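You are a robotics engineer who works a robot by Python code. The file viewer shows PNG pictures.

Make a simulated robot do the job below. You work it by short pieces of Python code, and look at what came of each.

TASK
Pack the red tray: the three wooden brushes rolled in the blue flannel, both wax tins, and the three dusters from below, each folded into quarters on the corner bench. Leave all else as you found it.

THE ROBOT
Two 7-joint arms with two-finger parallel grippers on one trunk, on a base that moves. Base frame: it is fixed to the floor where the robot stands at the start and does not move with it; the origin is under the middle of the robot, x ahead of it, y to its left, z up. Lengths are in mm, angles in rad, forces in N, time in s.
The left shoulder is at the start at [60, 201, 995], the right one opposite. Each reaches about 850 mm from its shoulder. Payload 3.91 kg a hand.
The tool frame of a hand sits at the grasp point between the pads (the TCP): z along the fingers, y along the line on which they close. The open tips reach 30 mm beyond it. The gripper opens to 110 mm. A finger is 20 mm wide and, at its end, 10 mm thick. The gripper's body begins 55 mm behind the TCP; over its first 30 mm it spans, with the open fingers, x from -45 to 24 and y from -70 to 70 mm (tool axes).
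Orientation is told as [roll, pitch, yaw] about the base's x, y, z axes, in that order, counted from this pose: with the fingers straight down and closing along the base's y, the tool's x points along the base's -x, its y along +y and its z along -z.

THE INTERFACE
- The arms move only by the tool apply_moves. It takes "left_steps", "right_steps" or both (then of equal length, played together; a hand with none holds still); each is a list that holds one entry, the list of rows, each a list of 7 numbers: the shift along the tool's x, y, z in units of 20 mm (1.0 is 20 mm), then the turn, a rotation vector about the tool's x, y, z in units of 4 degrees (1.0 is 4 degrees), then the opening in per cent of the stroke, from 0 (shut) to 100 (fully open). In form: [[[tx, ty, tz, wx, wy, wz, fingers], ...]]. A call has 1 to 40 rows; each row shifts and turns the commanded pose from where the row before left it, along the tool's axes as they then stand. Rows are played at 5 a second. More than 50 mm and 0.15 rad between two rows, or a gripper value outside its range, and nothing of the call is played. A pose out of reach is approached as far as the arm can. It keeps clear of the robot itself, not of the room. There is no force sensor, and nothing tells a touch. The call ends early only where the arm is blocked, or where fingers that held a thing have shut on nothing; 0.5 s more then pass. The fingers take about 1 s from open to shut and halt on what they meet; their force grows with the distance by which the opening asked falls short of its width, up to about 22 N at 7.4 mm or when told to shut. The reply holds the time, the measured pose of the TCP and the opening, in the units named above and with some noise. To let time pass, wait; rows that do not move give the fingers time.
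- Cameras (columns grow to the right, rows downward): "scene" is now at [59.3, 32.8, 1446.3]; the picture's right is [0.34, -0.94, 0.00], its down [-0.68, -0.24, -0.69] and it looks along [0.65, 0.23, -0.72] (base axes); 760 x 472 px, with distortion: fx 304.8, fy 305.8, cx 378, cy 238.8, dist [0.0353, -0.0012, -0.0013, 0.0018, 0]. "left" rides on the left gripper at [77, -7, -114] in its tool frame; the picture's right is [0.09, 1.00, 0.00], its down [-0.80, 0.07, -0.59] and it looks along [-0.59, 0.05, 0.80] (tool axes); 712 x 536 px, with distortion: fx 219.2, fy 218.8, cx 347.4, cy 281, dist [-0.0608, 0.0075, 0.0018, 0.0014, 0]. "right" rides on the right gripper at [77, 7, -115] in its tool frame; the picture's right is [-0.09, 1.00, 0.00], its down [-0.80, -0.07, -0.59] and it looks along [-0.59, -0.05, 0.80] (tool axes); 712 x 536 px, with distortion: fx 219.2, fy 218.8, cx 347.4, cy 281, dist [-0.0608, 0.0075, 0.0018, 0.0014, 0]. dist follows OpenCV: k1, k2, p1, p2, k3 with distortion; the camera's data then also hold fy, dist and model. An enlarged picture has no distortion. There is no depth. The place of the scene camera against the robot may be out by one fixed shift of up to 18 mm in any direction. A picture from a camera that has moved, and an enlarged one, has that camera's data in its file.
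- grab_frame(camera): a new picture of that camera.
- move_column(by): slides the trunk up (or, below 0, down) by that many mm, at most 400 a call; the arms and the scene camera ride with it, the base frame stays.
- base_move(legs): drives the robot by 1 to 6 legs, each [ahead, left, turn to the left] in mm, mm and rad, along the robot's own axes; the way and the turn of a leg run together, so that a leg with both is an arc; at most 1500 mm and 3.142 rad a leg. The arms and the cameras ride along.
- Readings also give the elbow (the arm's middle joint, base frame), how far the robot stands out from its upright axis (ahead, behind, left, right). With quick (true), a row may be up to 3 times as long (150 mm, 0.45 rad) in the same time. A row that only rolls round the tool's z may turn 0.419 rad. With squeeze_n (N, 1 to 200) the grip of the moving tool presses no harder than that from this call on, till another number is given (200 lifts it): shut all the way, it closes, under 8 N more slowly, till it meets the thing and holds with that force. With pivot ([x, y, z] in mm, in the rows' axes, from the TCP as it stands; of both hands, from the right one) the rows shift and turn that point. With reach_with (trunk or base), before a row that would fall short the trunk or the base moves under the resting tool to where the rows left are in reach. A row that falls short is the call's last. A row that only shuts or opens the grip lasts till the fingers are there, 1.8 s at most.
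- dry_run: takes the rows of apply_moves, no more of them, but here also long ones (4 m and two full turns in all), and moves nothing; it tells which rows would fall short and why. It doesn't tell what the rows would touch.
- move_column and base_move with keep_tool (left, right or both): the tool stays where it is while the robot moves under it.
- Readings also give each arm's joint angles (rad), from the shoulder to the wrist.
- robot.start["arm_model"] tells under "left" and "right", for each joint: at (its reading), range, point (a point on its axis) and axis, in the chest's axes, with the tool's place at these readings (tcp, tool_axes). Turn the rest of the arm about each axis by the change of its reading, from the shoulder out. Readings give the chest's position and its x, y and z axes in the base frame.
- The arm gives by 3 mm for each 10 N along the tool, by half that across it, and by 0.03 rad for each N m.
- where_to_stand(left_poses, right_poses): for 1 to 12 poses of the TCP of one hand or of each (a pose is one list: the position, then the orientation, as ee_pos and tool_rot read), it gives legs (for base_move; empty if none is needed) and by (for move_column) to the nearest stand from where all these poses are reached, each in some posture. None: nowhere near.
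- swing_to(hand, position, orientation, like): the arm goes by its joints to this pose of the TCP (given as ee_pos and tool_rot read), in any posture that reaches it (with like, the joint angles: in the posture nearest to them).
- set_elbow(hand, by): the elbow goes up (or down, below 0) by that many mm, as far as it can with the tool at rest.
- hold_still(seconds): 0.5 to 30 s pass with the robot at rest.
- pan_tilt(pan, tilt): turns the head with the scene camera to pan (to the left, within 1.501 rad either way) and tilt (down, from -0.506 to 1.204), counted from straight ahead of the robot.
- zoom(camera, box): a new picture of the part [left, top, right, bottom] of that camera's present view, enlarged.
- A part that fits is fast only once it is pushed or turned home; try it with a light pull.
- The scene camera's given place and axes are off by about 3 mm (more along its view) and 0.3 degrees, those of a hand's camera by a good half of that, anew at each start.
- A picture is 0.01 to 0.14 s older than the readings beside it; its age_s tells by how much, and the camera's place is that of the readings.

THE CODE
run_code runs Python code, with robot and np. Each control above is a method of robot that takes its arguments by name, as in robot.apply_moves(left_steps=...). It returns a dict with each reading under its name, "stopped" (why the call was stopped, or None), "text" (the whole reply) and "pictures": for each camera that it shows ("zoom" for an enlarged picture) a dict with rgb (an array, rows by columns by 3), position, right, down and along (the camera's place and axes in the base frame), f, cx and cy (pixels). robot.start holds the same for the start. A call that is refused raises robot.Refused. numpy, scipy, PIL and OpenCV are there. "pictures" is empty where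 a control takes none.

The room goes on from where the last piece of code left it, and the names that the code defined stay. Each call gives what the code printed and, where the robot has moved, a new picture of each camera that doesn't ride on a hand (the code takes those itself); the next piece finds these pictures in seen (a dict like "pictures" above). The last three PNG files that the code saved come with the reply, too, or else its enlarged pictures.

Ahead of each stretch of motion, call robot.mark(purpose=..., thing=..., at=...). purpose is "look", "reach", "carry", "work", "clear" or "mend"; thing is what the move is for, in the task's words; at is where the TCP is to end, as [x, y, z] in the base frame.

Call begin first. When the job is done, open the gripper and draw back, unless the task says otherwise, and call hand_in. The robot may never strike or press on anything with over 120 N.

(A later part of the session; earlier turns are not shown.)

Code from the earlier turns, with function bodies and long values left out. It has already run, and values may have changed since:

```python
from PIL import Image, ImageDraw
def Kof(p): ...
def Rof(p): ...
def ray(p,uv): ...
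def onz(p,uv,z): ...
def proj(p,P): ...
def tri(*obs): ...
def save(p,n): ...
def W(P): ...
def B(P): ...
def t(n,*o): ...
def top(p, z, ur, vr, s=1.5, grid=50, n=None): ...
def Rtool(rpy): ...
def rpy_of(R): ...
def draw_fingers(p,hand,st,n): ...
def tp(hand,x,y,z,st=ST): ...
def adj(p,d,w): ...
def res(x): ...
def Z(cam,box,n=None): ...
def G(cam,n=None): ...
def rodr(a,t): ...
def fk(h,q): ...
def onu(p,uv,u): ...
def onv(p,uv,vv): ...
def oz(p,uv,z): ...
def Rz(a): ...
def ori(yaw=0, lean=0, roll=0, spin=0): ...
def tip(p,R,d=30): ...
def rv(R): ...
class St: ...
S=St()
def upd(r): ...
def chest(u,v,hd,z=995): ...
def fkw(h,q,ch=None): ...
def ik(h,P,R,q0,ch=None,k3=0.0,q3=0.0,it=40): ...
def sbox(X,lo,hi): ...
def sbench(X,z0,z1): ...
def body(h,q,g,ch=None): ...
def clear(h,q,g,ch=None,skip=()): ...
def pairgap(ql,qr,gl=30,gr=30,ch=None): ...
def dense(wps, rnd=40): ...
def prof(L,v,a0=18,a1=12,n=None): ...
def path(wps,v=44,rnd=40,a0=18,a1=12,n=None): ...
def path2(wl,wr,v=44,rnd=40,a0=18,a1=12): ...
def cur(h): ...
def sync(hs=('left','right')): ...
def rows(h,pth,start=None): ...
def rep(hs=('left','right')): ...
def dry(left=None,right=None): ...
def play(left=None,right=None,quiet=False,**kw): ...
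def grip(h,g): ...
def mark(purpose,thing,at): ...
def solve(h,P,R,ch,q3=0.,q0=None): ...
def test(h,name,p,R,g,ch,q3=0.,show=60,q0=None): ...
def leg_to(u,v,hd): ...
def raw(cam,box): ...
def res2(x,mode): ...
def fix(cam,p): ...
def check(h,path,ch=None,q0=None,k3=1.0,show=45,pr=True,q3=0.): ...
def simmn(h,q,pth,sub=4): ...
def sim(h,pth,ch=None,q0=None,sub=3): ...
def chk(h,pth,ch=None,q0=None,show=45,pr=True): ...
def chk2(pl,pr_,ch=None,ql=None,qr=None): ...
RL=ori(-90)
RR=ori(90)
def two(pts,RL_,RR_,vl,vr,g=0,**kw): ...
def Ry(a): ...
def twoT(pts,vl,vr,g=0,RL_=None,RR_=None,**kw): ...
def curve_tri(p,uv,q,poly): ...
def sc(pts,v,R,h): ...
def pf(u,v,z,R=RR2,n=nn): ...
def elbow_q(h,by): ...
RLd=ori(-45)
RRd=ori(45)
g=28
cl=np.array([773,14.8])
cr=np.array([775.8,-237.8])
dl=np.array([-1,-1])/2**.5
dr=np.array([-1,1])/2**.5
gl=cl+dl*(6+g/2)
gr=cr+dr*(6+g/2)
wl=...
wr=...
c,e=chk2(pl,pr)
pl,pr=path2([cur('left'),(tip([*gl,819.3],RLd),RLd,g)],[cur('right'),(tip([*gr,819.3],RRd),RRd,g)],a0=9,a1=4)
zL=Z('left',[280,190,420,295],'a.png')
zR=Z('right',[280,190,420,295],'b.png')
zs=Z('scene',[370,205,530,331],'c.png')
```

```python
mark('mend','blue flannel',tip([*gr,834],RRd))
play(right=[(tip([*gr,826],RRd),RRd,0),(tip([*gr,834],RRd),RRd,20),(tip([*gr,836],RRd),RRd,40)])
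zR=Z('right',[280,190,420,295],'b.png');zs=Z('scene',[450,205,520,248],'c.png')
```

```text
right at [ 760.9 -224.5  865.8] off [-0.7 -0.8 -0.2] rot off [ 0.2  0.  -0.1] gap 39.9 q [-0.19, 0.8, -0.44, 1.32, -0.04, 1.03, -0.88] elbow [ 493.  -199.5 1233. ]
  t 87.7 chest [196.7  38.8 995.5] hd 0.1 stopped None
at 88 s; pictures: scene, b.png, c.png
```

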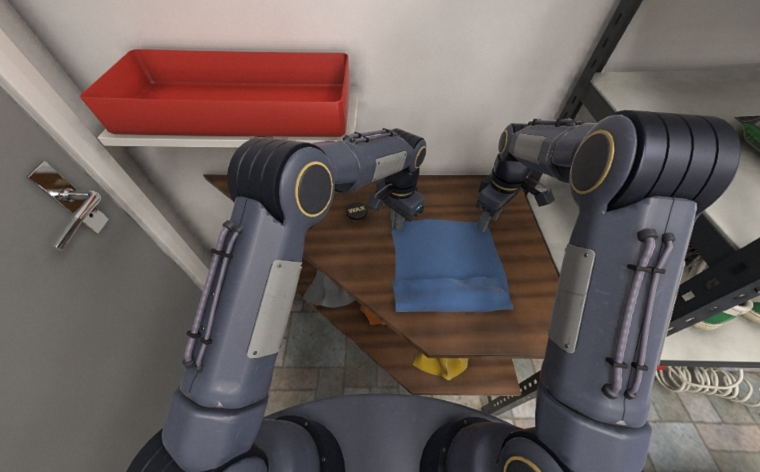

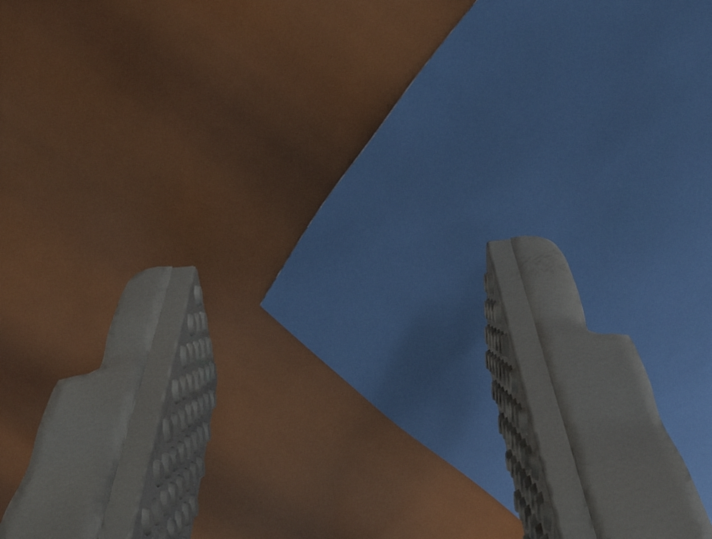

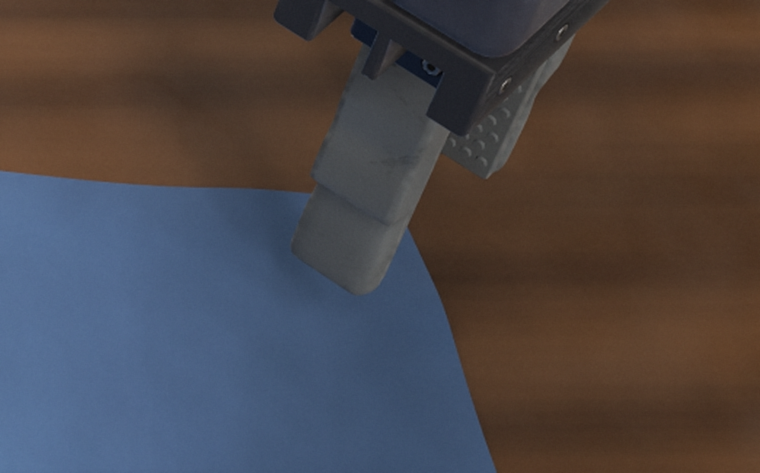

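```python
cr=oz(zR,(261,305),821)[:2];print(cr)
g2=40;gr=cr+dr*(6+g2/2)
pr=path([cur('right'),(tip([*gr,828],RRd),RRd,g2),(tip([*gr,819.3],RRd),RRd,g2)],a0=9,a1=4,rnd=3)
play(right=pr)
play(right=grip('right',0))
zR=Z('right',[280,190,420,295],'b.png');zs=Z('scene',[370,205,530,331],'c.png')
```

```text
[ 774.4 -230. ]
  right at [ 755.4 -212.3  851.2] off [-0.7 -0.7  1.9] rot off [ 0.2  0.  -0.1] gap 39.9 q [-0.21, 0.81, -0.44, 1.36, -0.04, 0.98, -0.86] elbow [ 494.9 -193.8 1232. ]
  t 88.7 chest [196.5  38.8 995.6] hd 0.1 stopped None
  right at [ 755.7 -211.9  851.2] off [-0.3 -0.3  1.9] rot off [ 0.1 -0.1 -0.2] gap 1.1 q [-0.21, 0.81, -0.44, 1.36, -0.04, 0.98, -0.85] elbow [ 494.9 -193.8 1232. ]
  t 93.9 chest [196.5  38.8 995.5] hd 0.1 stopped None
at 94 s; pictures: scene, b.png, c.png
```

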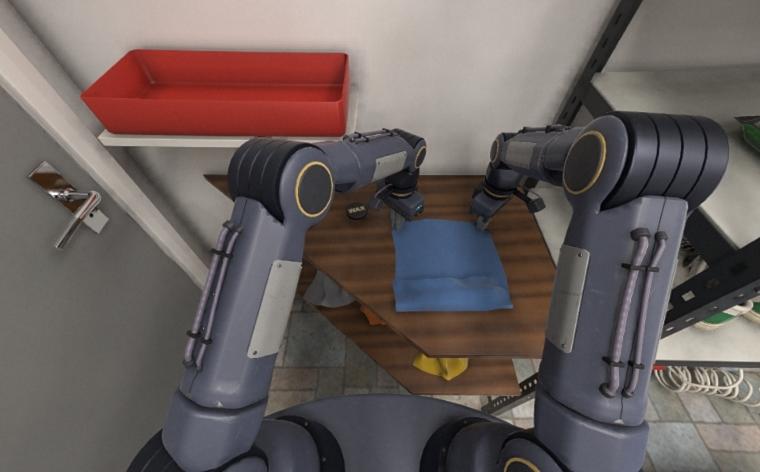

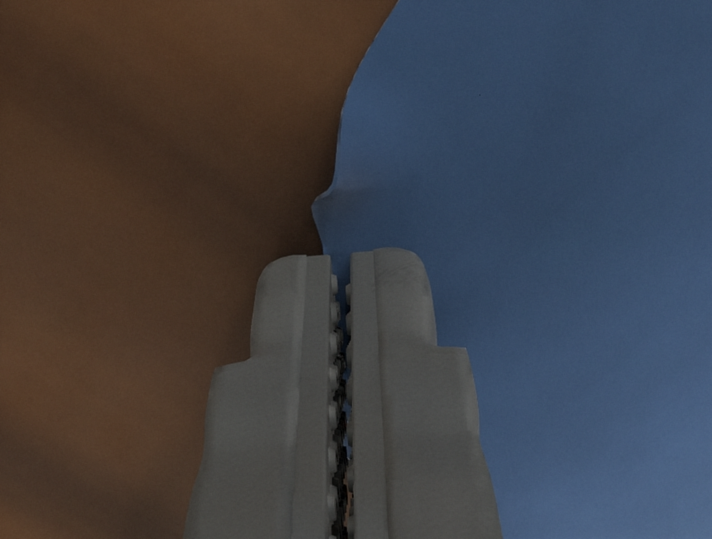

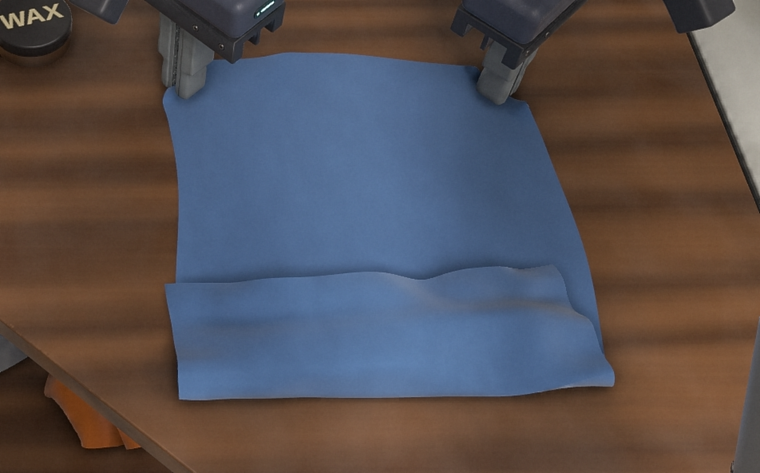

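```python
pl,pr=path2([cur('left'),(tip([*(gl+[-3,0]),842],RLd),RLd,0)],[cur('right'),(tip([*(gr+[-3,0]),842],RRd),RRd,0)],a0=7,a1=8)
play(left=pl,right=pr)
zL=Z('left',[250,160,450,310],'a.png');zR=Z('right',[250,160,450,310],'b.png');zs=Z('scene',[370,205,530,331],'c.png')
```

```text
left at [755.5   0.8 872.5] off [-0.3  0.2  0.5] rot off [0.3 0.1 0.1] gap 1.9 q [-0.52, 1.07, -0.09, 1.06, -0.26, 1.18, -0.2] elbow [ 512.   158.6 1198. ]
  right at [ 752.8 -212.7  872. ] off [-0.2 -1.1  0. ] rot off [ 0.1  0.1 -0.2] gap 0.8 q [-0.24, 0.78, -0.47, 1.36, -0.03, 1.02, -0.86] elbow [ 485.1 -191.5 1242. ]
  t 94.9 chest [196.9  38.8 995.8] hd 0.1 stopped None
at 95 s; pictures: scene, a.png, b.png, c.png
```

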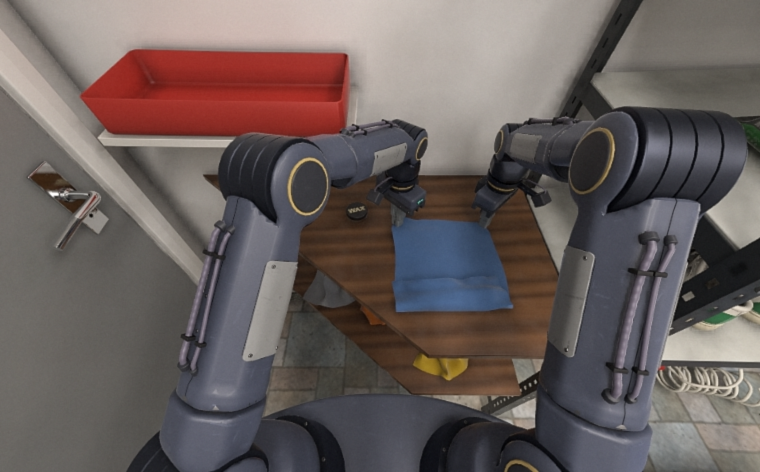

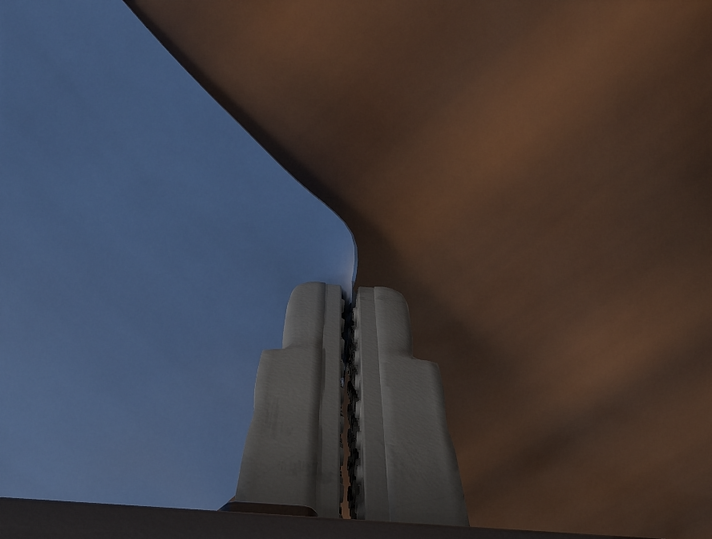

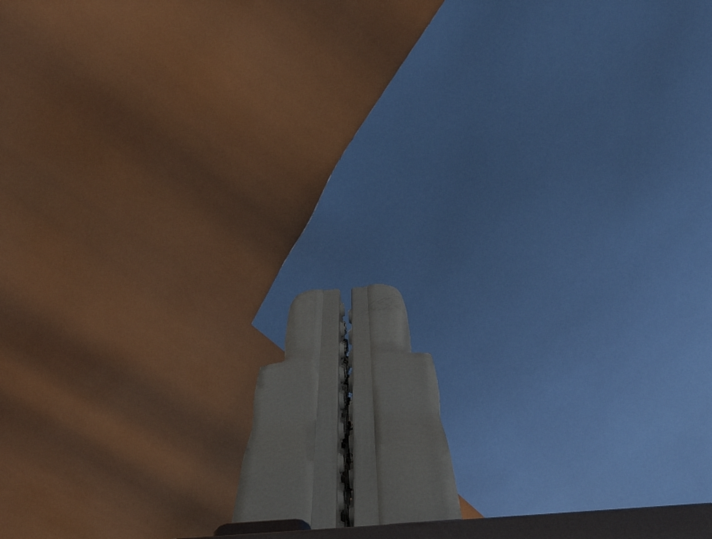

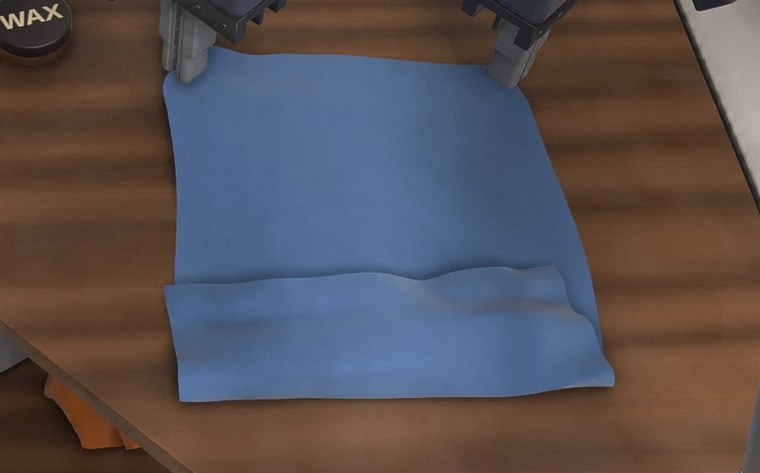

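```python
cr=oz(zR,(252,323),821)[:2];print(cr,oz(zs,(480,66),821))
g2=32;gr=np.array([cr[0]-5-g2/2,cr[1]+15])
pr=path([cur('right'),(tip([*gr,833],RR),RR,g2),(tip([*gr,819.3],RR),RR,g2)],v=40,a0=18,a1=5,rnd=4)
c,e=chk2(None,pr)
play(right=pr)
play(right=grip('right',0))
zR=Z('right',[250,160,450,310],'b.png');zs=Z('scene',[370,205,530,331],'c.png')
```

```text
[ 775.1 -224.2] [ 776.6 -204.4  821. ]
left n 11 err 0 q [-0.51, 1.07, -0.09, 1.06, -0.25, 1.18, -0.21] margin 0.83(j6) minq6 1.18 dq 0.00 elbow [ 514.7  158.2 1196.8] 
    [('fing/bench', 23, 0), ('fore/shelf', 27, 0), ('fore/trayF', 41, 0), ('fore/trayR', 41, 0)]
right n 11 err 0 q [-0.12, 0.79, -0.28, 1.37, -0.18, 0.98, -1.54] margin 0.99(j6) minq6 0.98 dq 0.10 elbow [ 495.3 -217.  1228.4] 
    [('fing/bench', 0, 10)]
   pair (54, 'body', 'body', 0)
  right at [ 754.  -210.2  851.3] off [-0.1 -1.   2. ] rot off [ 0.2  0.2 -0.3] gap 31.9 q [-0.11, 0.78, -0.26, 1.37, -0.19, 0.99, -1.53] elbow [ 492.5 -219.4 1230. ]
  t 97.5 chest [196.5  38.8 996. ] hd 0.1 stopped None
  right at [ 754.1 -209.6  851.2] off [-0.  -0.4  1.9] rot off [0.2 0.  0. ] gap 1.9 q [-0.11, 0.78, -0.26, 1.37, -0.2, 0.98, -1.54] elbow [ 491.5 -219.1 1230. ]
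  t 99.4 chest [196.6  38.9 995.8] hd 0.1 stopped None
at 99 s; pictures: scene, b.png, c.png
```

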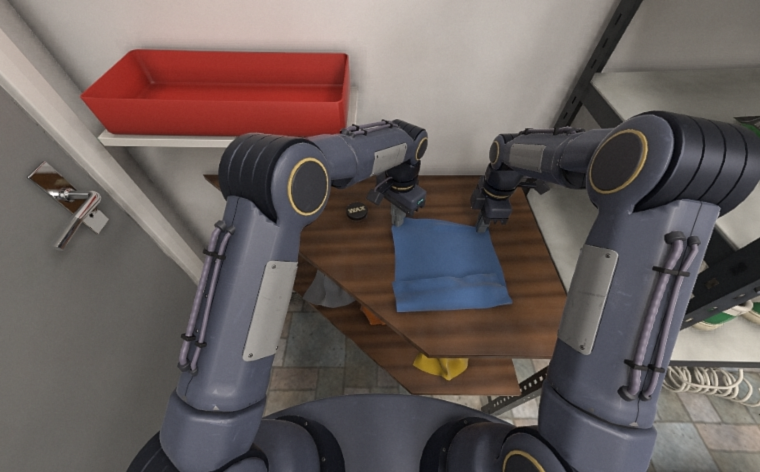

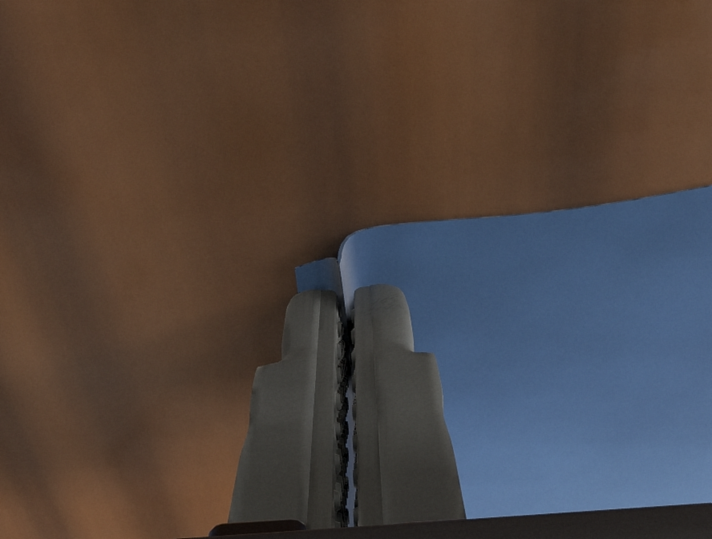

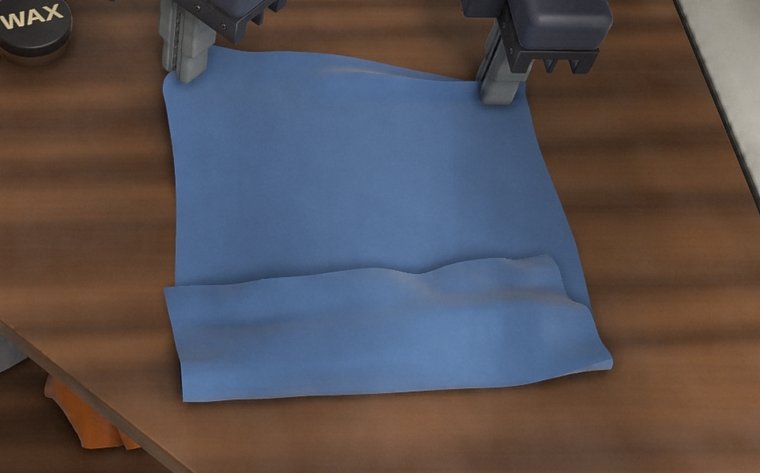

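```python
for uv in [(183,402),(400,392),(530,385),(612,368)]: print(oz(zs,uv,828))
def wp(u,v,z,R,g=0): return (tip([u,v,z],R),R,g)
wl=[cur('left'),wp(728,2,885,ori(-62)),wp(665,3,932,ori(-80)),wp(590,3,945,RL),wp(525,3,915,Ry(-5)@RL),wp(487,3,862,Ry(-8)@RL)]
wr=[cur('right'),wp(728,-211,878,RR),wp(668,-213,926,RR),wp(600,-214,938,RR),wp(540,-214,908,Ry(-5)@RR),wp(508,-214,860,Ry(-8)@RR)]
pl,pr=path2(wl,wr,v=24,a0=8,a1=7,rnd=35)
c,e=chk2(pl,pr)
if c>10 and e<3:
    mark('work','blue flannel',pl[-1][0])
    play(left=pl,right=pr)
    zL=Z('left',[200,120,560,390],'a.png');zR=Z('right',[150,120,510,390],'b.png');zs=Z('scene',[370,235,530,361],'c.png')
```

```text
[525.    8.3 828. ]
[ 532.  -112.7  828. ]
[ 536.9 -186.   828. ]
[ 547.6 -234.6  828. ]
left n 20 err 0 q [-0.85, 0.56, 0.07, 2.1, -0.54, 0.76, -0.24] margin 0.55(j4) minq6 0.76 dq 0.09 elbow [ 372.4  211.4 1311.9] 
    [('fing/bench', 26, 0), ('fore/shelf', 29, 0), ('cam/shelf', 42, 3), ('fore/trayF', 42, 0), ('fore/trayR', 42, 0)]
right n 20 err 0 q [-0.28, 0.02, -0.35, 2.37, -0.56, 0.65, -1.23] margin 0.28(j4) minq6 0.65 dq 0.08 elbow [ 264.4 -277.6 1313.7] 
    [('fing/bench', 6, 0)]
   pair (82, 'body', 'wrist', 0)
  left at [482.1   2.6 892.9] off [-0.8 -0.4  1.2] rot off [-0.3 -0.  -0.1] gap 1.9 q [-0.85, 0.55, 0.08, 2.1, -0.54, 0.76, -0.24] elbow [ 371.8  215.1 1312. ]
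  right at [ 503.2 -213.2  889.6] off [-0.6  0.8 -0.1] rot off [0.5 0.2 0.2] gap 1.9 q [-0.24, 0.02, -0.32, 2.37, -0.55, 0.65, -1.25] elbow [ 262.7 -276.  1314. ]
  t 103.9 chest [195.3  38.7 995.8] hd 0.1 stopped None
at 104 s; pictures: scene, a.png, b.png, c.png
```

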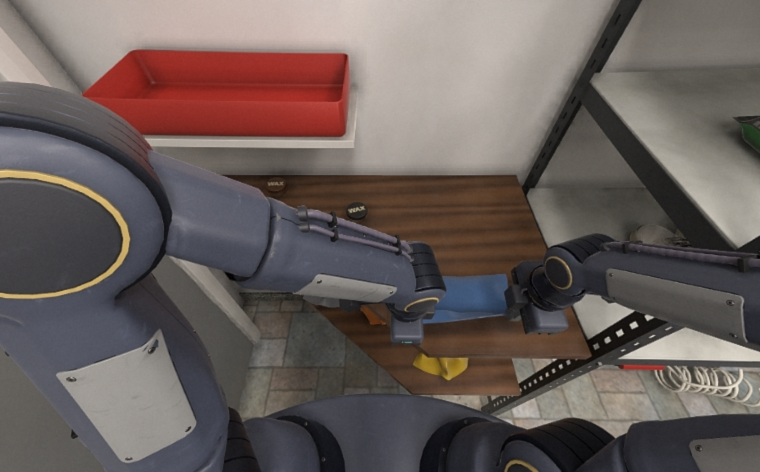

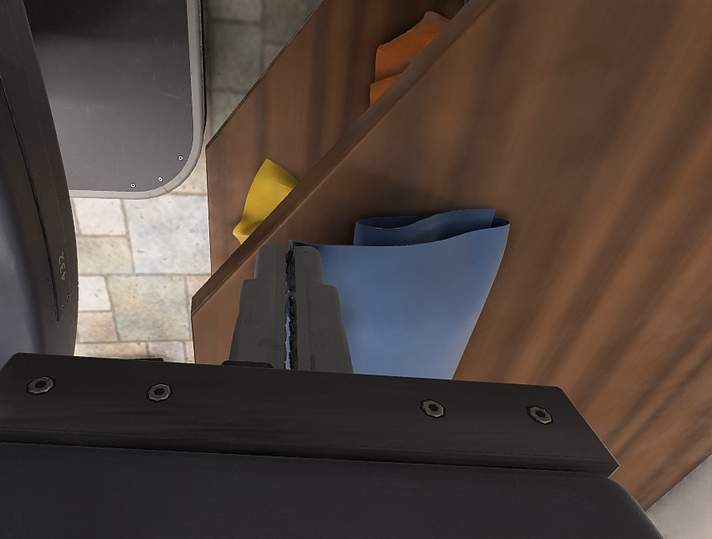

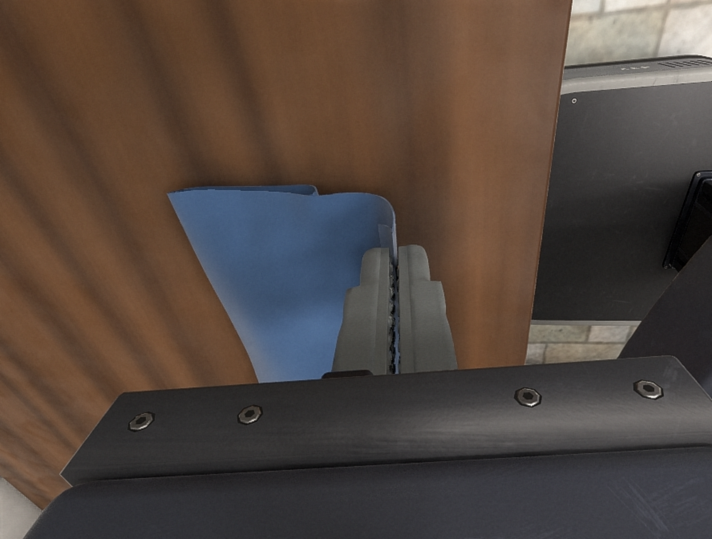

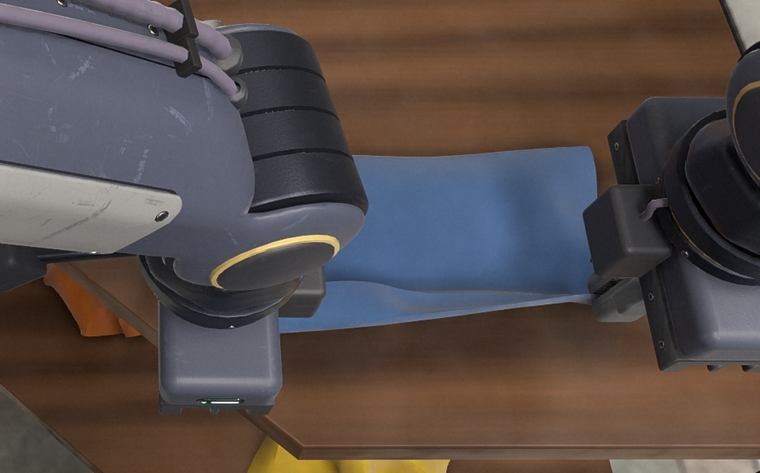

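```python
for uv in [(370,156),(470,153),(590,147)]: print(oz(zs,uv,832))
print(oz(zL,(510,225),830),oz(zL,(355,225),830),oz(zR,(168,193),830),oz(zR,(316,190),830))
wl=[cur('left'),wp(466,3,846,Ry(-6)@RL)]
wr=[cur('right'),wp(480,-215,842,Ry(-4)@RR)]
pl,pr=path2(wl,wr,v=10,a0=6,a1=5)
c,e=chk2(pl,pr)
if c>10 and e<3:
    play(left=pl,right=pr)
    zL=Z('left',[200,120,560,390],'a.png');zR=Z('right',[150,120,510,390],'b.png');zs=Z('scene',[370,235,530,361],'c.png')
```

```text
[ 608.1 -105.4  832. ]
[ 610.7 -165.1  832. ]
[ 615.5 -237.6  832. ]
[603.4   9.8 830. ] [521.9   7.7 830. ] [ 616.7 -237.2  830. ] [ 544.3 -235.6  830. ]
left n 5 err 0 q [-0.86, 0.58, 0.09, 2.14, -0.53, 0.72, -0.2] margin 0.51(j4) minq6 0.72 dq 0.01 elbow [ 375.7  203.5 1309.5] 
    [('fing/bench', 28, 4)]
right n 5 err 0 q [-0.22, 0.05, -0.33, 2.42, -0.56, 0.64, -1.24] margin 0.23(j4) minq6 0.64 dq 0.01 elbow [ 270.8 -276.4 1313.9] 
    [('fing/bench', 22, 4)]
   pair (110, 'fore', 'fore', 0)
  left at [462.1   2.  876.8] off [-0.8 -1.   1. ] rot off [-0.3 -0.4 -0.2] gap 1.9 q [-0.89, 0.58, 0.06, 2.14, -0.52, 0.71, -0.21] elbow [ 370.1  204.1 1311. ]
  right at [ 476.6 -214.5  872. ] off [-1.3  0.5  0.1] rot off [ 0.2 -0.   0.1] gap 1.9 q [-0.22, 0.04, -0.33, 2.43, -0.56, 0.64, -1.24] elbow [ 267.2 -275.4 1314. ]
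  t 105.3 chest [195.3  38.7 995.5] hd 0.1 stopped None
at 105 s; pictures: scene, a.png, b.png, c.png
```

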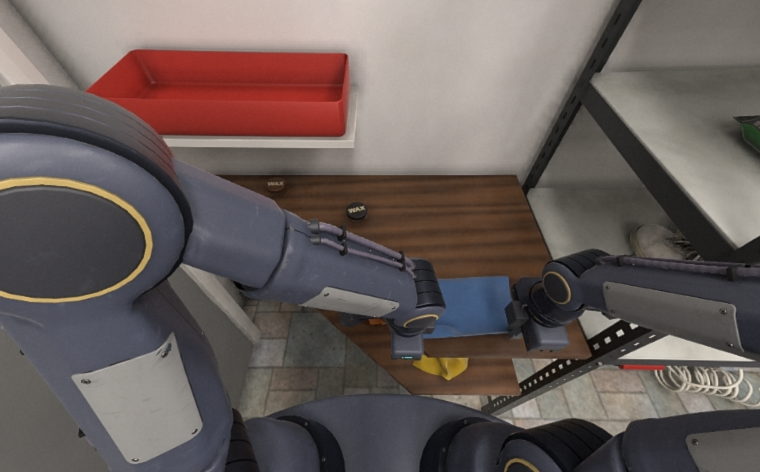

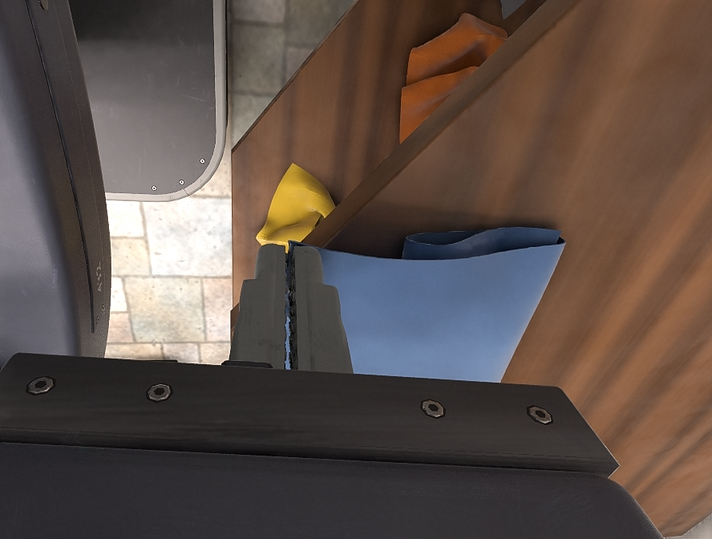

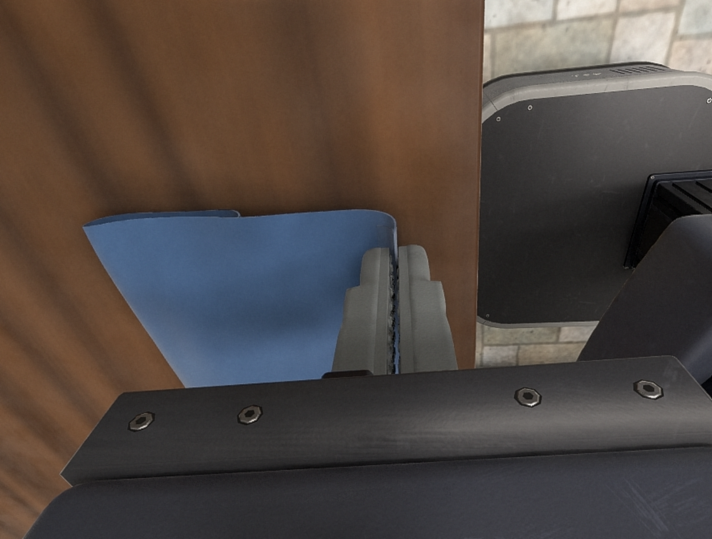

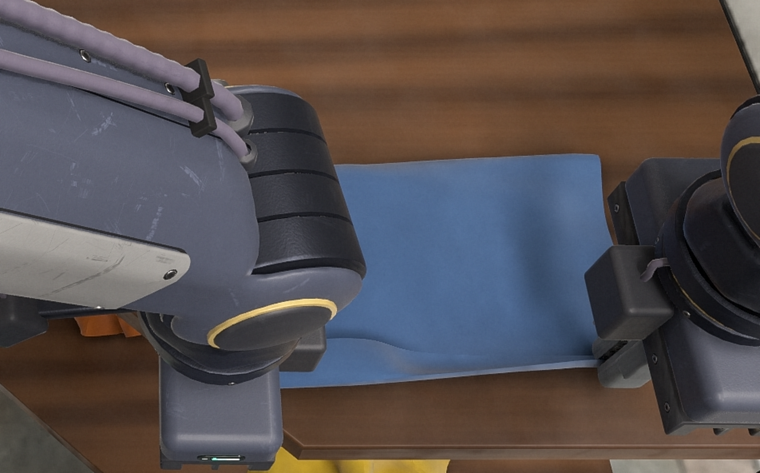

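```python
pl,pr=path2([cur('left'),wp(467,3,832,Ry(-6)@RL)],[cur('right'),wp(479,-215,828,Ry(-4)@RR)],a0=8,a1=7)
mark('clear','blue flannel',pl[-1][0]+[0,0,50])
play(left=pl+[(pl[-1][0],pl[-1][1],18)],right=pr+[(pr[-1][0],pr[-1][1],18)],quiet=True)
wl=[cur('left'),wp(464,3,872,RL,20),wp(520,-40,895,RL,70),wp(566,-95,890,RL,100)]
wr=[cur('right'),wp(476,-217,870,RR,20),wp(450,-245,915,ori(55),40),wp(440,-250,935,ori(25),40)]
pl,pr=path2(wl,wr,v=36,rnd=25)
c,e=chk2(pl,pr)
if c>10 and e<3:
    mark('reach','brushes rolled in the flannel',[566,-112,855])
    play(left=pl,right=pr)
    zL=Z('left',[150,100,560,390],'a.png');zR=Z('right',[100,100,510,390],'b.png');zs=Z('scene',[370,235,530,361],'c.png')
```

```text
left n 13 err 0 q [-0.76, 0.85, 0.14, 1.5, -0.37, 1.1, -0.48] margin 0.52(j4) minq6 0.70 dq 0.08 elbow [ 436.9  151.4 1266.1] 
    [('fing/bench', 22, 0)]
right n 13 err 0 q [-0.11, -0.3, -0.18, 2.29, -0.44, 1.16, -0.31] margin 0.25(j4) minq6 0.69 dq 0.16 elbow [ 156.3 -285.7 1294.9] 
    [('fing/bench', 25, 0), ('cam/rack', 42, 4)]
   pair (55, 'body', 'body', 12)
  left at [565.9 -95.2 920.2] off [-0.1 -0.2  0.2] rot off [ 0.   0.3 -0.1] gap 100.3 q [-0.76, 0.85, 0.15, 1.5, -0.37, 1.11, -0.48] elbow [ 437.4  153.6 1265. ]
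  right at [ 440.  -250.7  965.4] off [ 0.  -0.7  0.4] rot off [ 0.3 -0.1 -0.1] gap 39.1 q [-0.15, -0.31, -0.22, 2.29, -0.45, 1.17, -0.31] elbow [ 153.2 -287.1 1292. ]
  t 109.9 chest [195.4  38.4 995. ] hd 0.1 stopped None
at 110 s; pictures: scene, a.png, b.png, c.png
```

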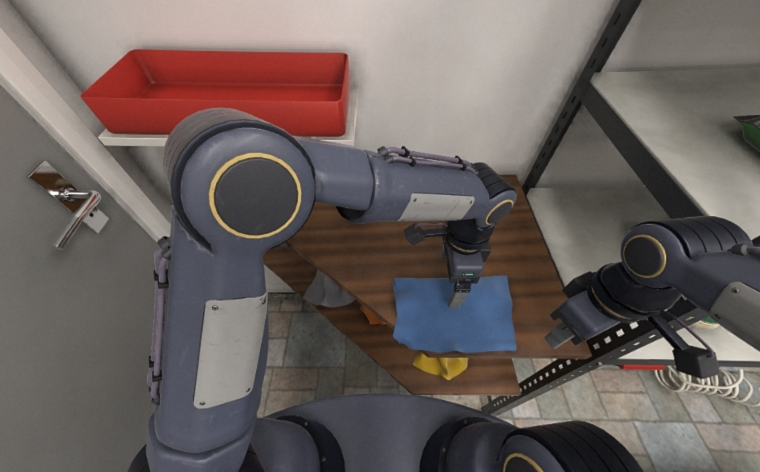

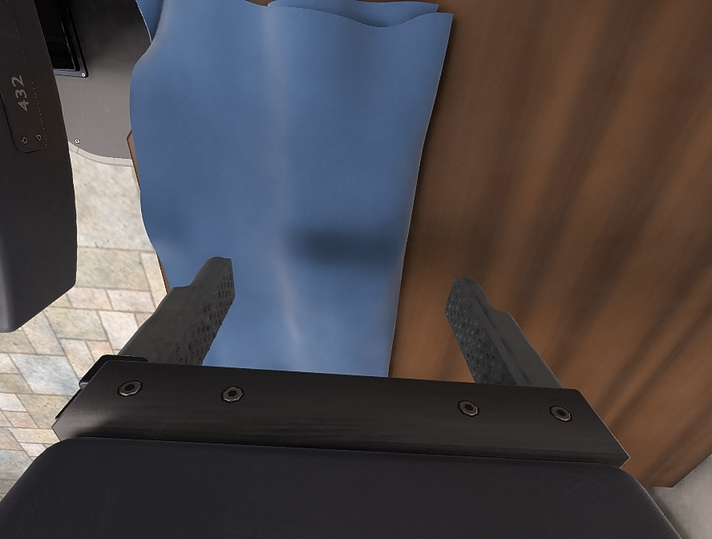

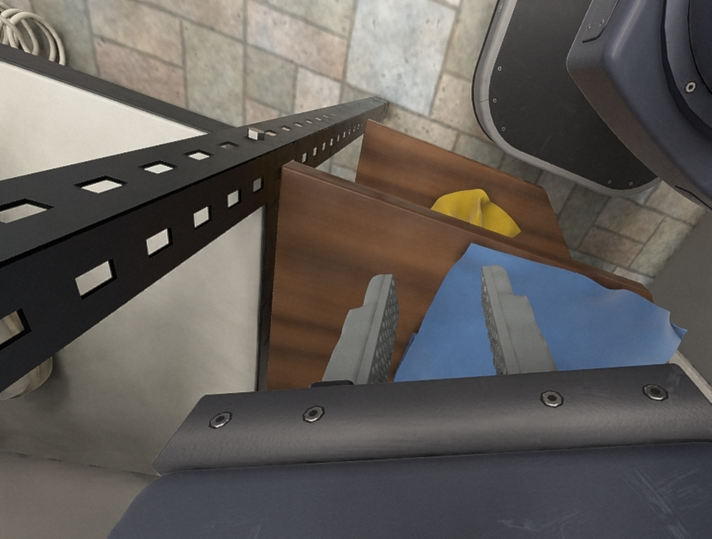

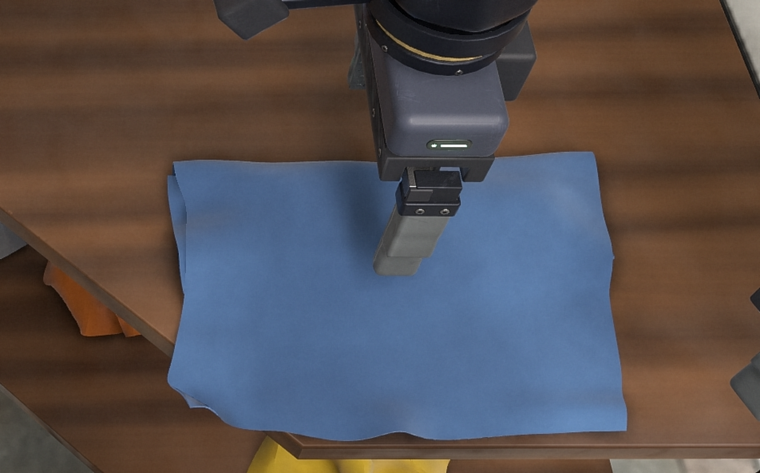

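```python
for uv in [(175,162),(380,162),(595,153),(627,431),(400,435)]: print(oz(zs,uv,831 if uv[1]<300 else 821))
for uv in [(272,60),(280,160),(285,260),(295,335)]: print('shoulder',oz(zL,uv,843))
Rg=ori(-88)
pa=path([cur('left'),wp(569,-112,862,Rg,98),wp(569,-113,823.5,Rg,98)],v=20,a0=12,a1=6,rnd=15)
c,e=chk2(pa,None)
play(left=pa)
play(left=grip('left',0),squeeze_n=10)
zL=Z('left',[150,100,560,390],'a.png');zs=Z('scene',[370,235,530,361],'c.png')
```

```text
[603.   10.2 831. ]
[ 604.2 -111.1  831. ]
[ 611.5 -239.8  831. ]
[ 451.4 -220.3  821. ]
[ 448.3 -102.5  821. ]
shoulder [526.6 -13.1 843. ]
shoulder [529.1 -52.2 843. ]
shoulder [ 530.7 -105.8  843. ]
shoulder [ 536.7 -160.5  843. ]
left n 6 err 0 q [-0.77, 0.99, 0.11, 1.5, -0.4, 0.96, -0.42] margin 0.92(j6) minq6 0.96 dq 0.04 elbow [ 457.3  117.6 1236.5] 
    [('fing/bench', 4, 5)]
right n 6 err 0 q [-0.15, -0.3, -0.21, 2.29, -0.45, 1.17, -0.3] margin 0.36(j4) minq6 1.17 dq 0.00 elbow [ 155.8 -289.7 1292.7] 
    []
   pair (53, 'body', 'body', 0)
  left at [ 568.5 -113.1  853.4] off [-0.5 -0.1 -0.1] rot off [ 0.3  0.2 -0. ] gap 97.7 q [-0.77, 1.0, 0.12, 1.49, -0.4, 0.97, -0.41] elbow [ 457.3  119.2 1236. ]
  t 111.6 chest [195.3  38.3 995. ] hd 0.1 stopped None
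  left at [ 569.1 -113.4  854. ] off [ 0.1 -0.4  0.5] rot off [ 0.2  0.  -0. ] gap 57.4 q [-0.77, 0.99, 0.12, 1.49, -0.4, 0.97, -0.41] elbow [ 457.3  119.2 1236. ]
  t 114.1 chest [195.4  38.2 995. ] hd 0.1 stopped None
at 114 s; pictures: scene, a.png, c.png
```

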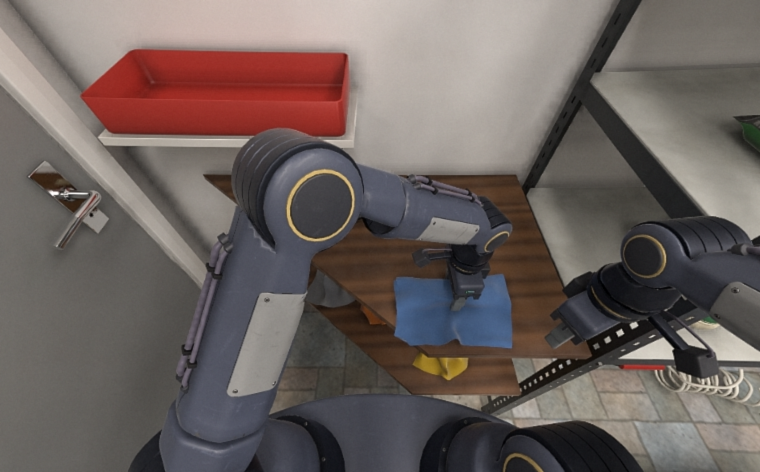

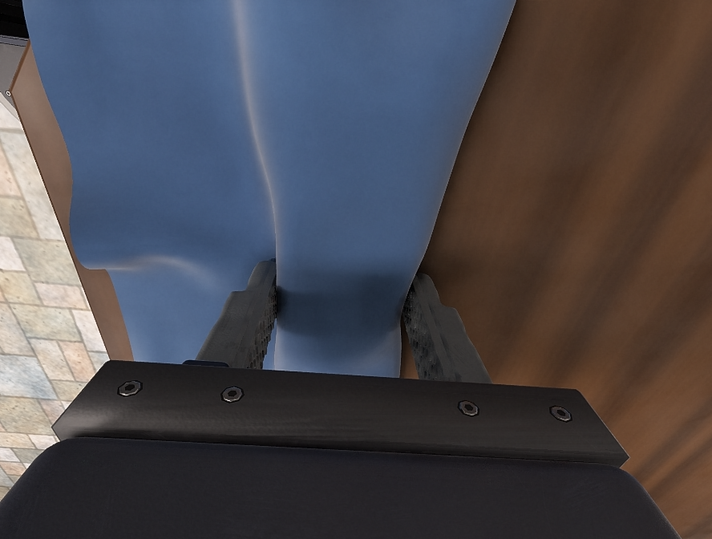

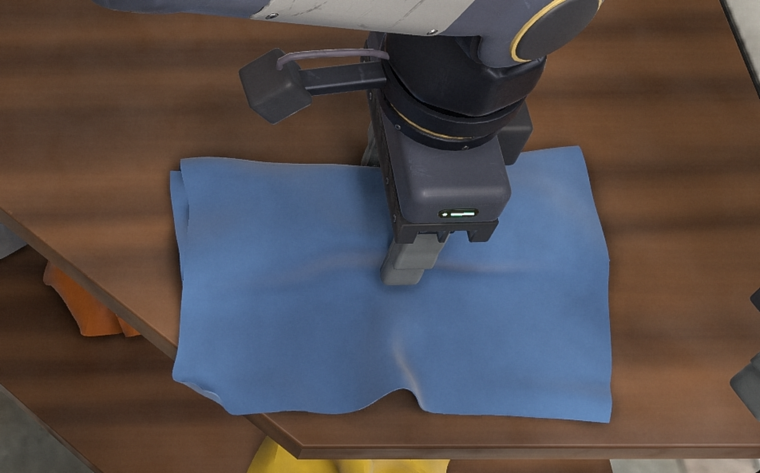

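```python
def column(by,keep=None):
    z0=S.c[2];P0={h:S.P[h].copy() for h in S.P}
    r=upd(robot.move_column(by=float(by),**({'keep_tool':keep} if keep else {})))
    for h in S.P:
        if keep not in(h,'both'): S.cP[h]=S.cP[h]+[0,0,by]
    rep()
    if r['stopped'] or max(np.linalg.norm(S.P[h]-S.cP[h]) for h in S.P)>4: print(r['text']);sync()
mark('carry','brushes rolled in the flannel',[810,421,1118])
pa=path([cur('left'),wp(567,-111,860,Rg),wp(570,-60,925,RL)],v=25,a0=7,a1=12,rnd=30)
c,e=chk2(pa,None)
play(left=pa)
column(148)
zL=G('left','a.png');zR=G('right','b.png');zs=Z('scene',[300,180,600,366],'c.png')
```

```text
left n 7 err 0 q [-0.71, 0.73, 0.16, 1.55, -0.36, 1.17, -0.54] margin 0.84(j6) minq6 0.98 dq 0.06 elbow [ 423.8  186.6 1283. ] 
    [('fing/bench', 11, 0)]
right n 7 err 0 q [-0.15, -0.3, -0.21, 2.29, -0.45, 1.17, -0.3] margin 0.36(j4) minq6 1.17 dq 0.00 elbow [ 155.8 -289.9 1292.6] 
    []
   pair (56, 'body', 'body', 2)
clock: 115.7
left_ee_pos: [566.0, 101.3, 920.5]
left_tool_rot: [-0.002, 0.003, -1.223]
left_finger_gap: 38.4
left_joint angles: [-0.752, 0.834, 0.145, 1.517, -0.374, 1.105, -0.471]
left_elbow: [362.0, 292.0, 1267.0]
right_ee_pos: [497.5, -94.6, 965.4]
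right_tool_rot: [0.003, -0.003, 0.766]
right_finger_gap: 39.1
right_joint angles: [-0.15, -0.309, -0.216, 2.29, -0.449, 1.169, -0.311]
right_elbow: [238.0, -222.0, 1292.0]
left joints allow a turn about the tool's z of: [2.967, -4.363]
trunk travel left (down, up): [-439.0, 151.0]
robot x, y, heading: [172.9, 100.2, 0.332]
stands out: [430.0, 290.0, 300.0, 390.0]
chest position: [172.4, 99.6, 995.0]
chest axes: [[0.9452, 0.3265, -0.0011], [-0.3264, 0.9452, 0.0011], [0.0014, -0.0007, 1.0]]
head pan, tilt: [0.0, 0.92]
stopped in row 5 (left hand): the held thing left the tool; the commanded pose is now the measured one
  left at [568.3 -87.6 920.5] off [ -1.7 -27.6 -34.5] rot off [0.2 0.1 1. ] gap 38.4 q [-0.75, 0.83, 0.14, 1.52, -0.37, 1.1, -0.47] elbow [ 437.1  158.9 1267. ]
  t 115.7 chest [195.4  38.4 995. ] hd 0.1 stopped stopped in row 5 (left hand): the held thing left the tool; the commanded pose is now the measured one
Traceback (most recent call last):
  File "code64", line 12, in <module>
    play(left=pa)
    ~~~~^^^^^^^^^
RuntimeError: stopped
at 116 s; pictures: scene
```

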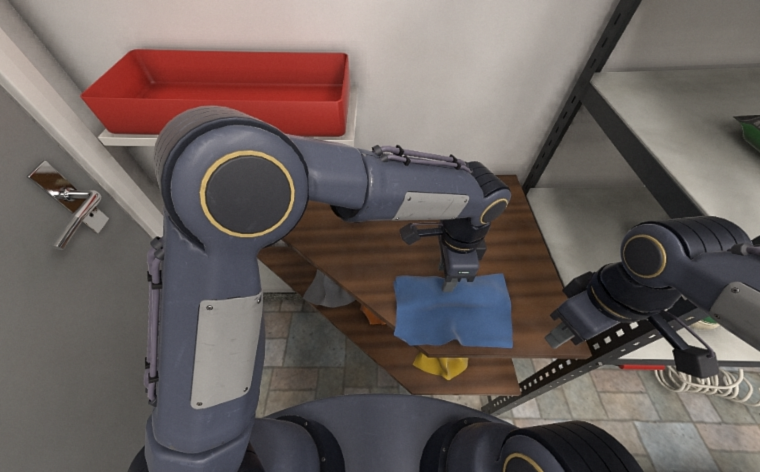

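```python
zL=Z('left',[150,60,560,390],'a.png');zR=Z('right',[300,200,560,380],'b.png');zs=Z('scene',[370,235,530,361],'c.png')
print(robot.grab_frame(camera='scene').keys())
```

```text
dict_keys(['stopped', 'text', 'taken', 'pictures'])
at 117 s; pictures: a.png, b.png, c.png
```

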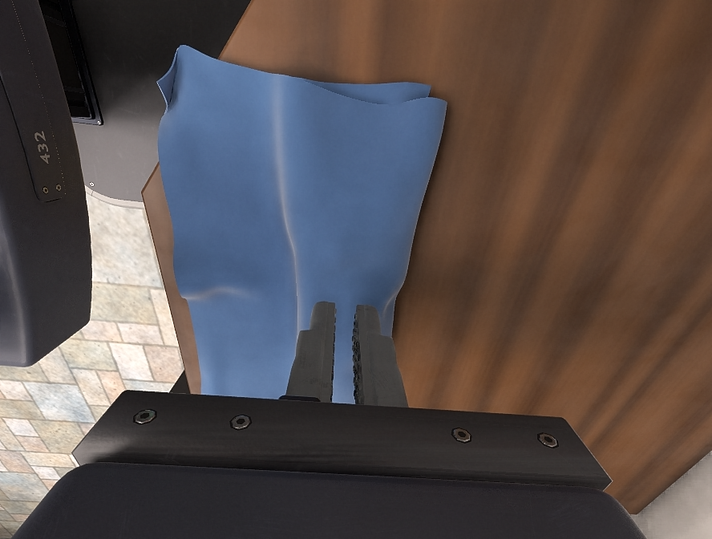

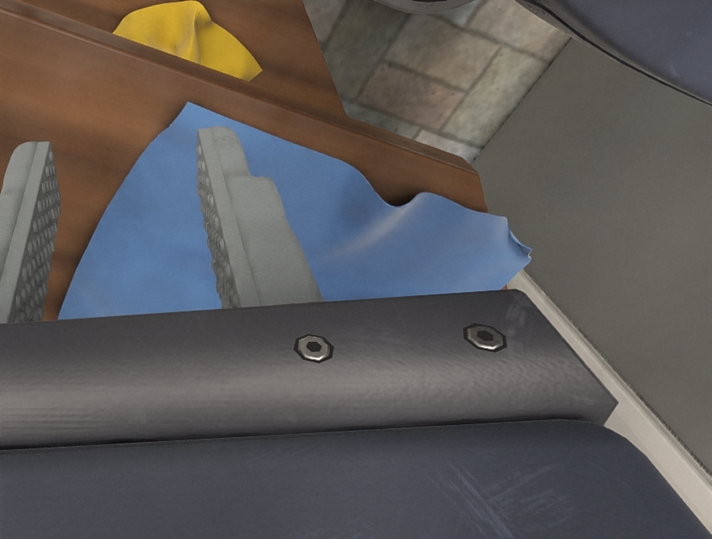

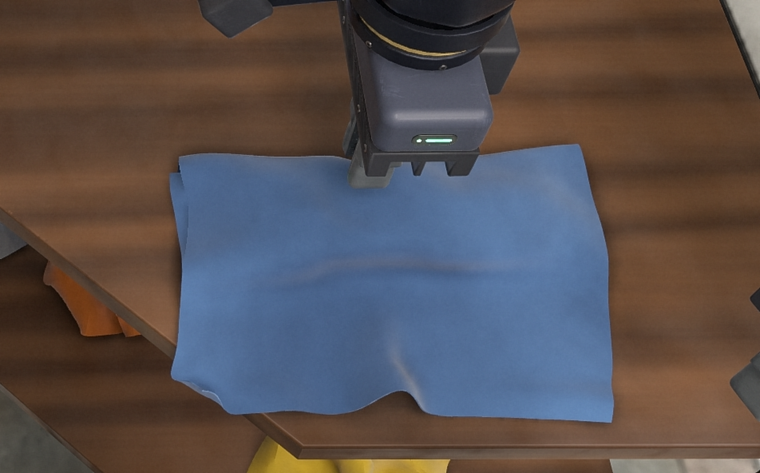

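```python
S.cg['left']=0
mark('mend','brushes rolled in the flannel',[569,-106,851.5])
Rg=ori(-88)
pa=[(cur('left')[0],cur('left')[1],90)]+path([(cur('left')[0],cur('left')[1],90),wp(570,-104,860,Rg,90),wp(570,-106,821.8,Rg,90)],v=20,a0=12,a1=6,rnd=15)
play(left=pa,squeeze_n=200)
play(left=grip('left',0))
zL=Z('left',[230,180,470,360],'a.png')
play(left=path([cur('left'),wp(570,-106,836,Rg)],v=4,a0=2,a1=3))
zL=Z('left',[150,100,560,390],'b.png');zs=Z('scene',[370,235,530,361],'c.png')
```

```text
left at [ 570.  -106.3  851.3] off [-0.  -0.3 -0.5] rot off [ 0.1  0.  -0. ] gap 89.7 q [-0.76, 0.98, 0.11, 1.52, -0.41, 0.95, -0.41] elbow [ 457.7  123.4 1238. ]
  t 120.1 chest [195.4  38.2 995. ] hd 0.1 stopped None
  left at [ 570.  -106.4  852. ] off [-0.  -0.4  0.2] rot off [-0.2 -0.2 -0. ] gap 54.3 q [-0.76, 0.98, 0.11, 1.52, -0.41, 0.95, -0.41] elbow [ 457.   124.6 1239. ]
  t 121.7 chest [195.3  38.3 995. ] hd 0.1 stopped None
  left at [ 570.  -105.8  865.7] off [-0.   0.2 -0.3] rot off [ 0.  0. -0.] gap 54.3 q [-0.76, 0.96, 0.12, 1.51, -0.4, 0.99, -0.42] elbow [ 454.2  128.8 1243. ]
  t 123.4 chest [195.5  38.3 995. ] hd 0.1 stopped None
at 124 s; pictures: scene, a.png, b.png, c.png
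```

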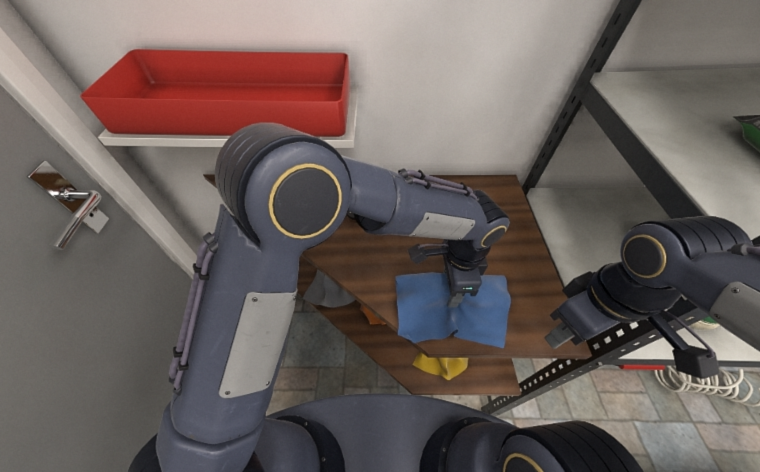

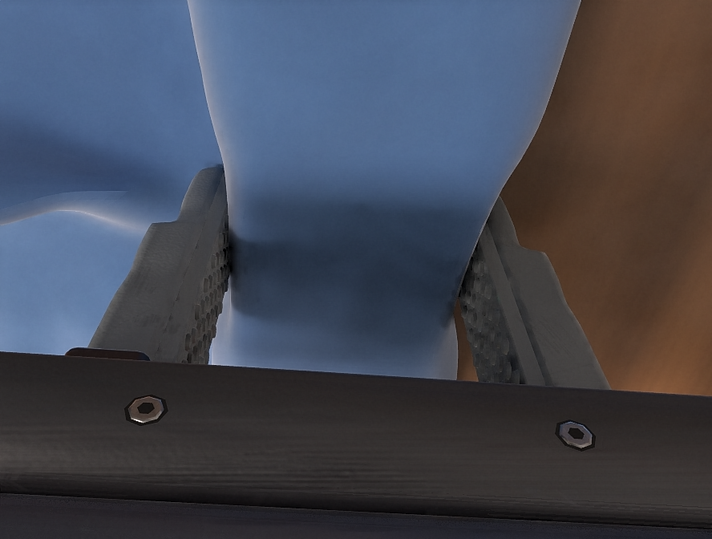

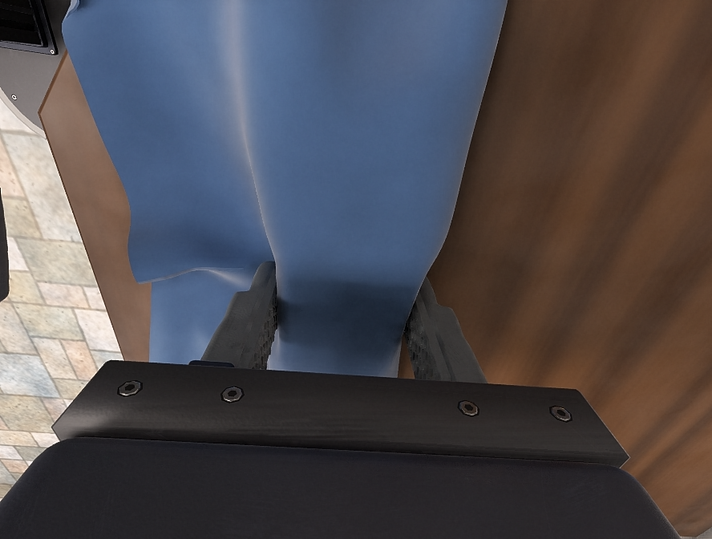

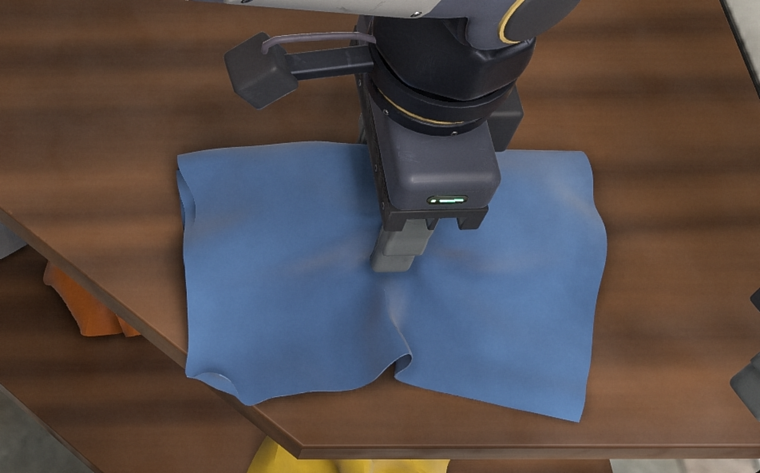

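```python
A=Z('left',[230,60,530,360])
upd(robot.hold_still(seconds=5));rep(['left'])
Bq=Z('left',[230,60,530,360])
d=np.abs(A['rgb'].astype(int)-Bq['rgb'].astype(int)).sum(2)
Image.fromarray(np.hstack([A['rgb'],Bq['rgb'],np.repeat(np.clip(d*3,0,255).astype('u1')[:,:,None],3,2)])).save('a.png')
zR=Z('right',[300,200,560,380],'b.png')
```

```text
left at [ 570.2 -105.9  865.5] off [ 0.2  0.1 -0.5] rot off [ 0.  -0.1 -0. ] gap 54.3 q [-0.76, 0.96, 0.12, 1.51, -0.4, 0.98, -0.42] elbow [ 454.2  128.8 1243. ]
  t 128.5 chest [195.3  38.3 995. ] hd 0.1 stopped None
at 129 s; pictures: scene, b.png
```

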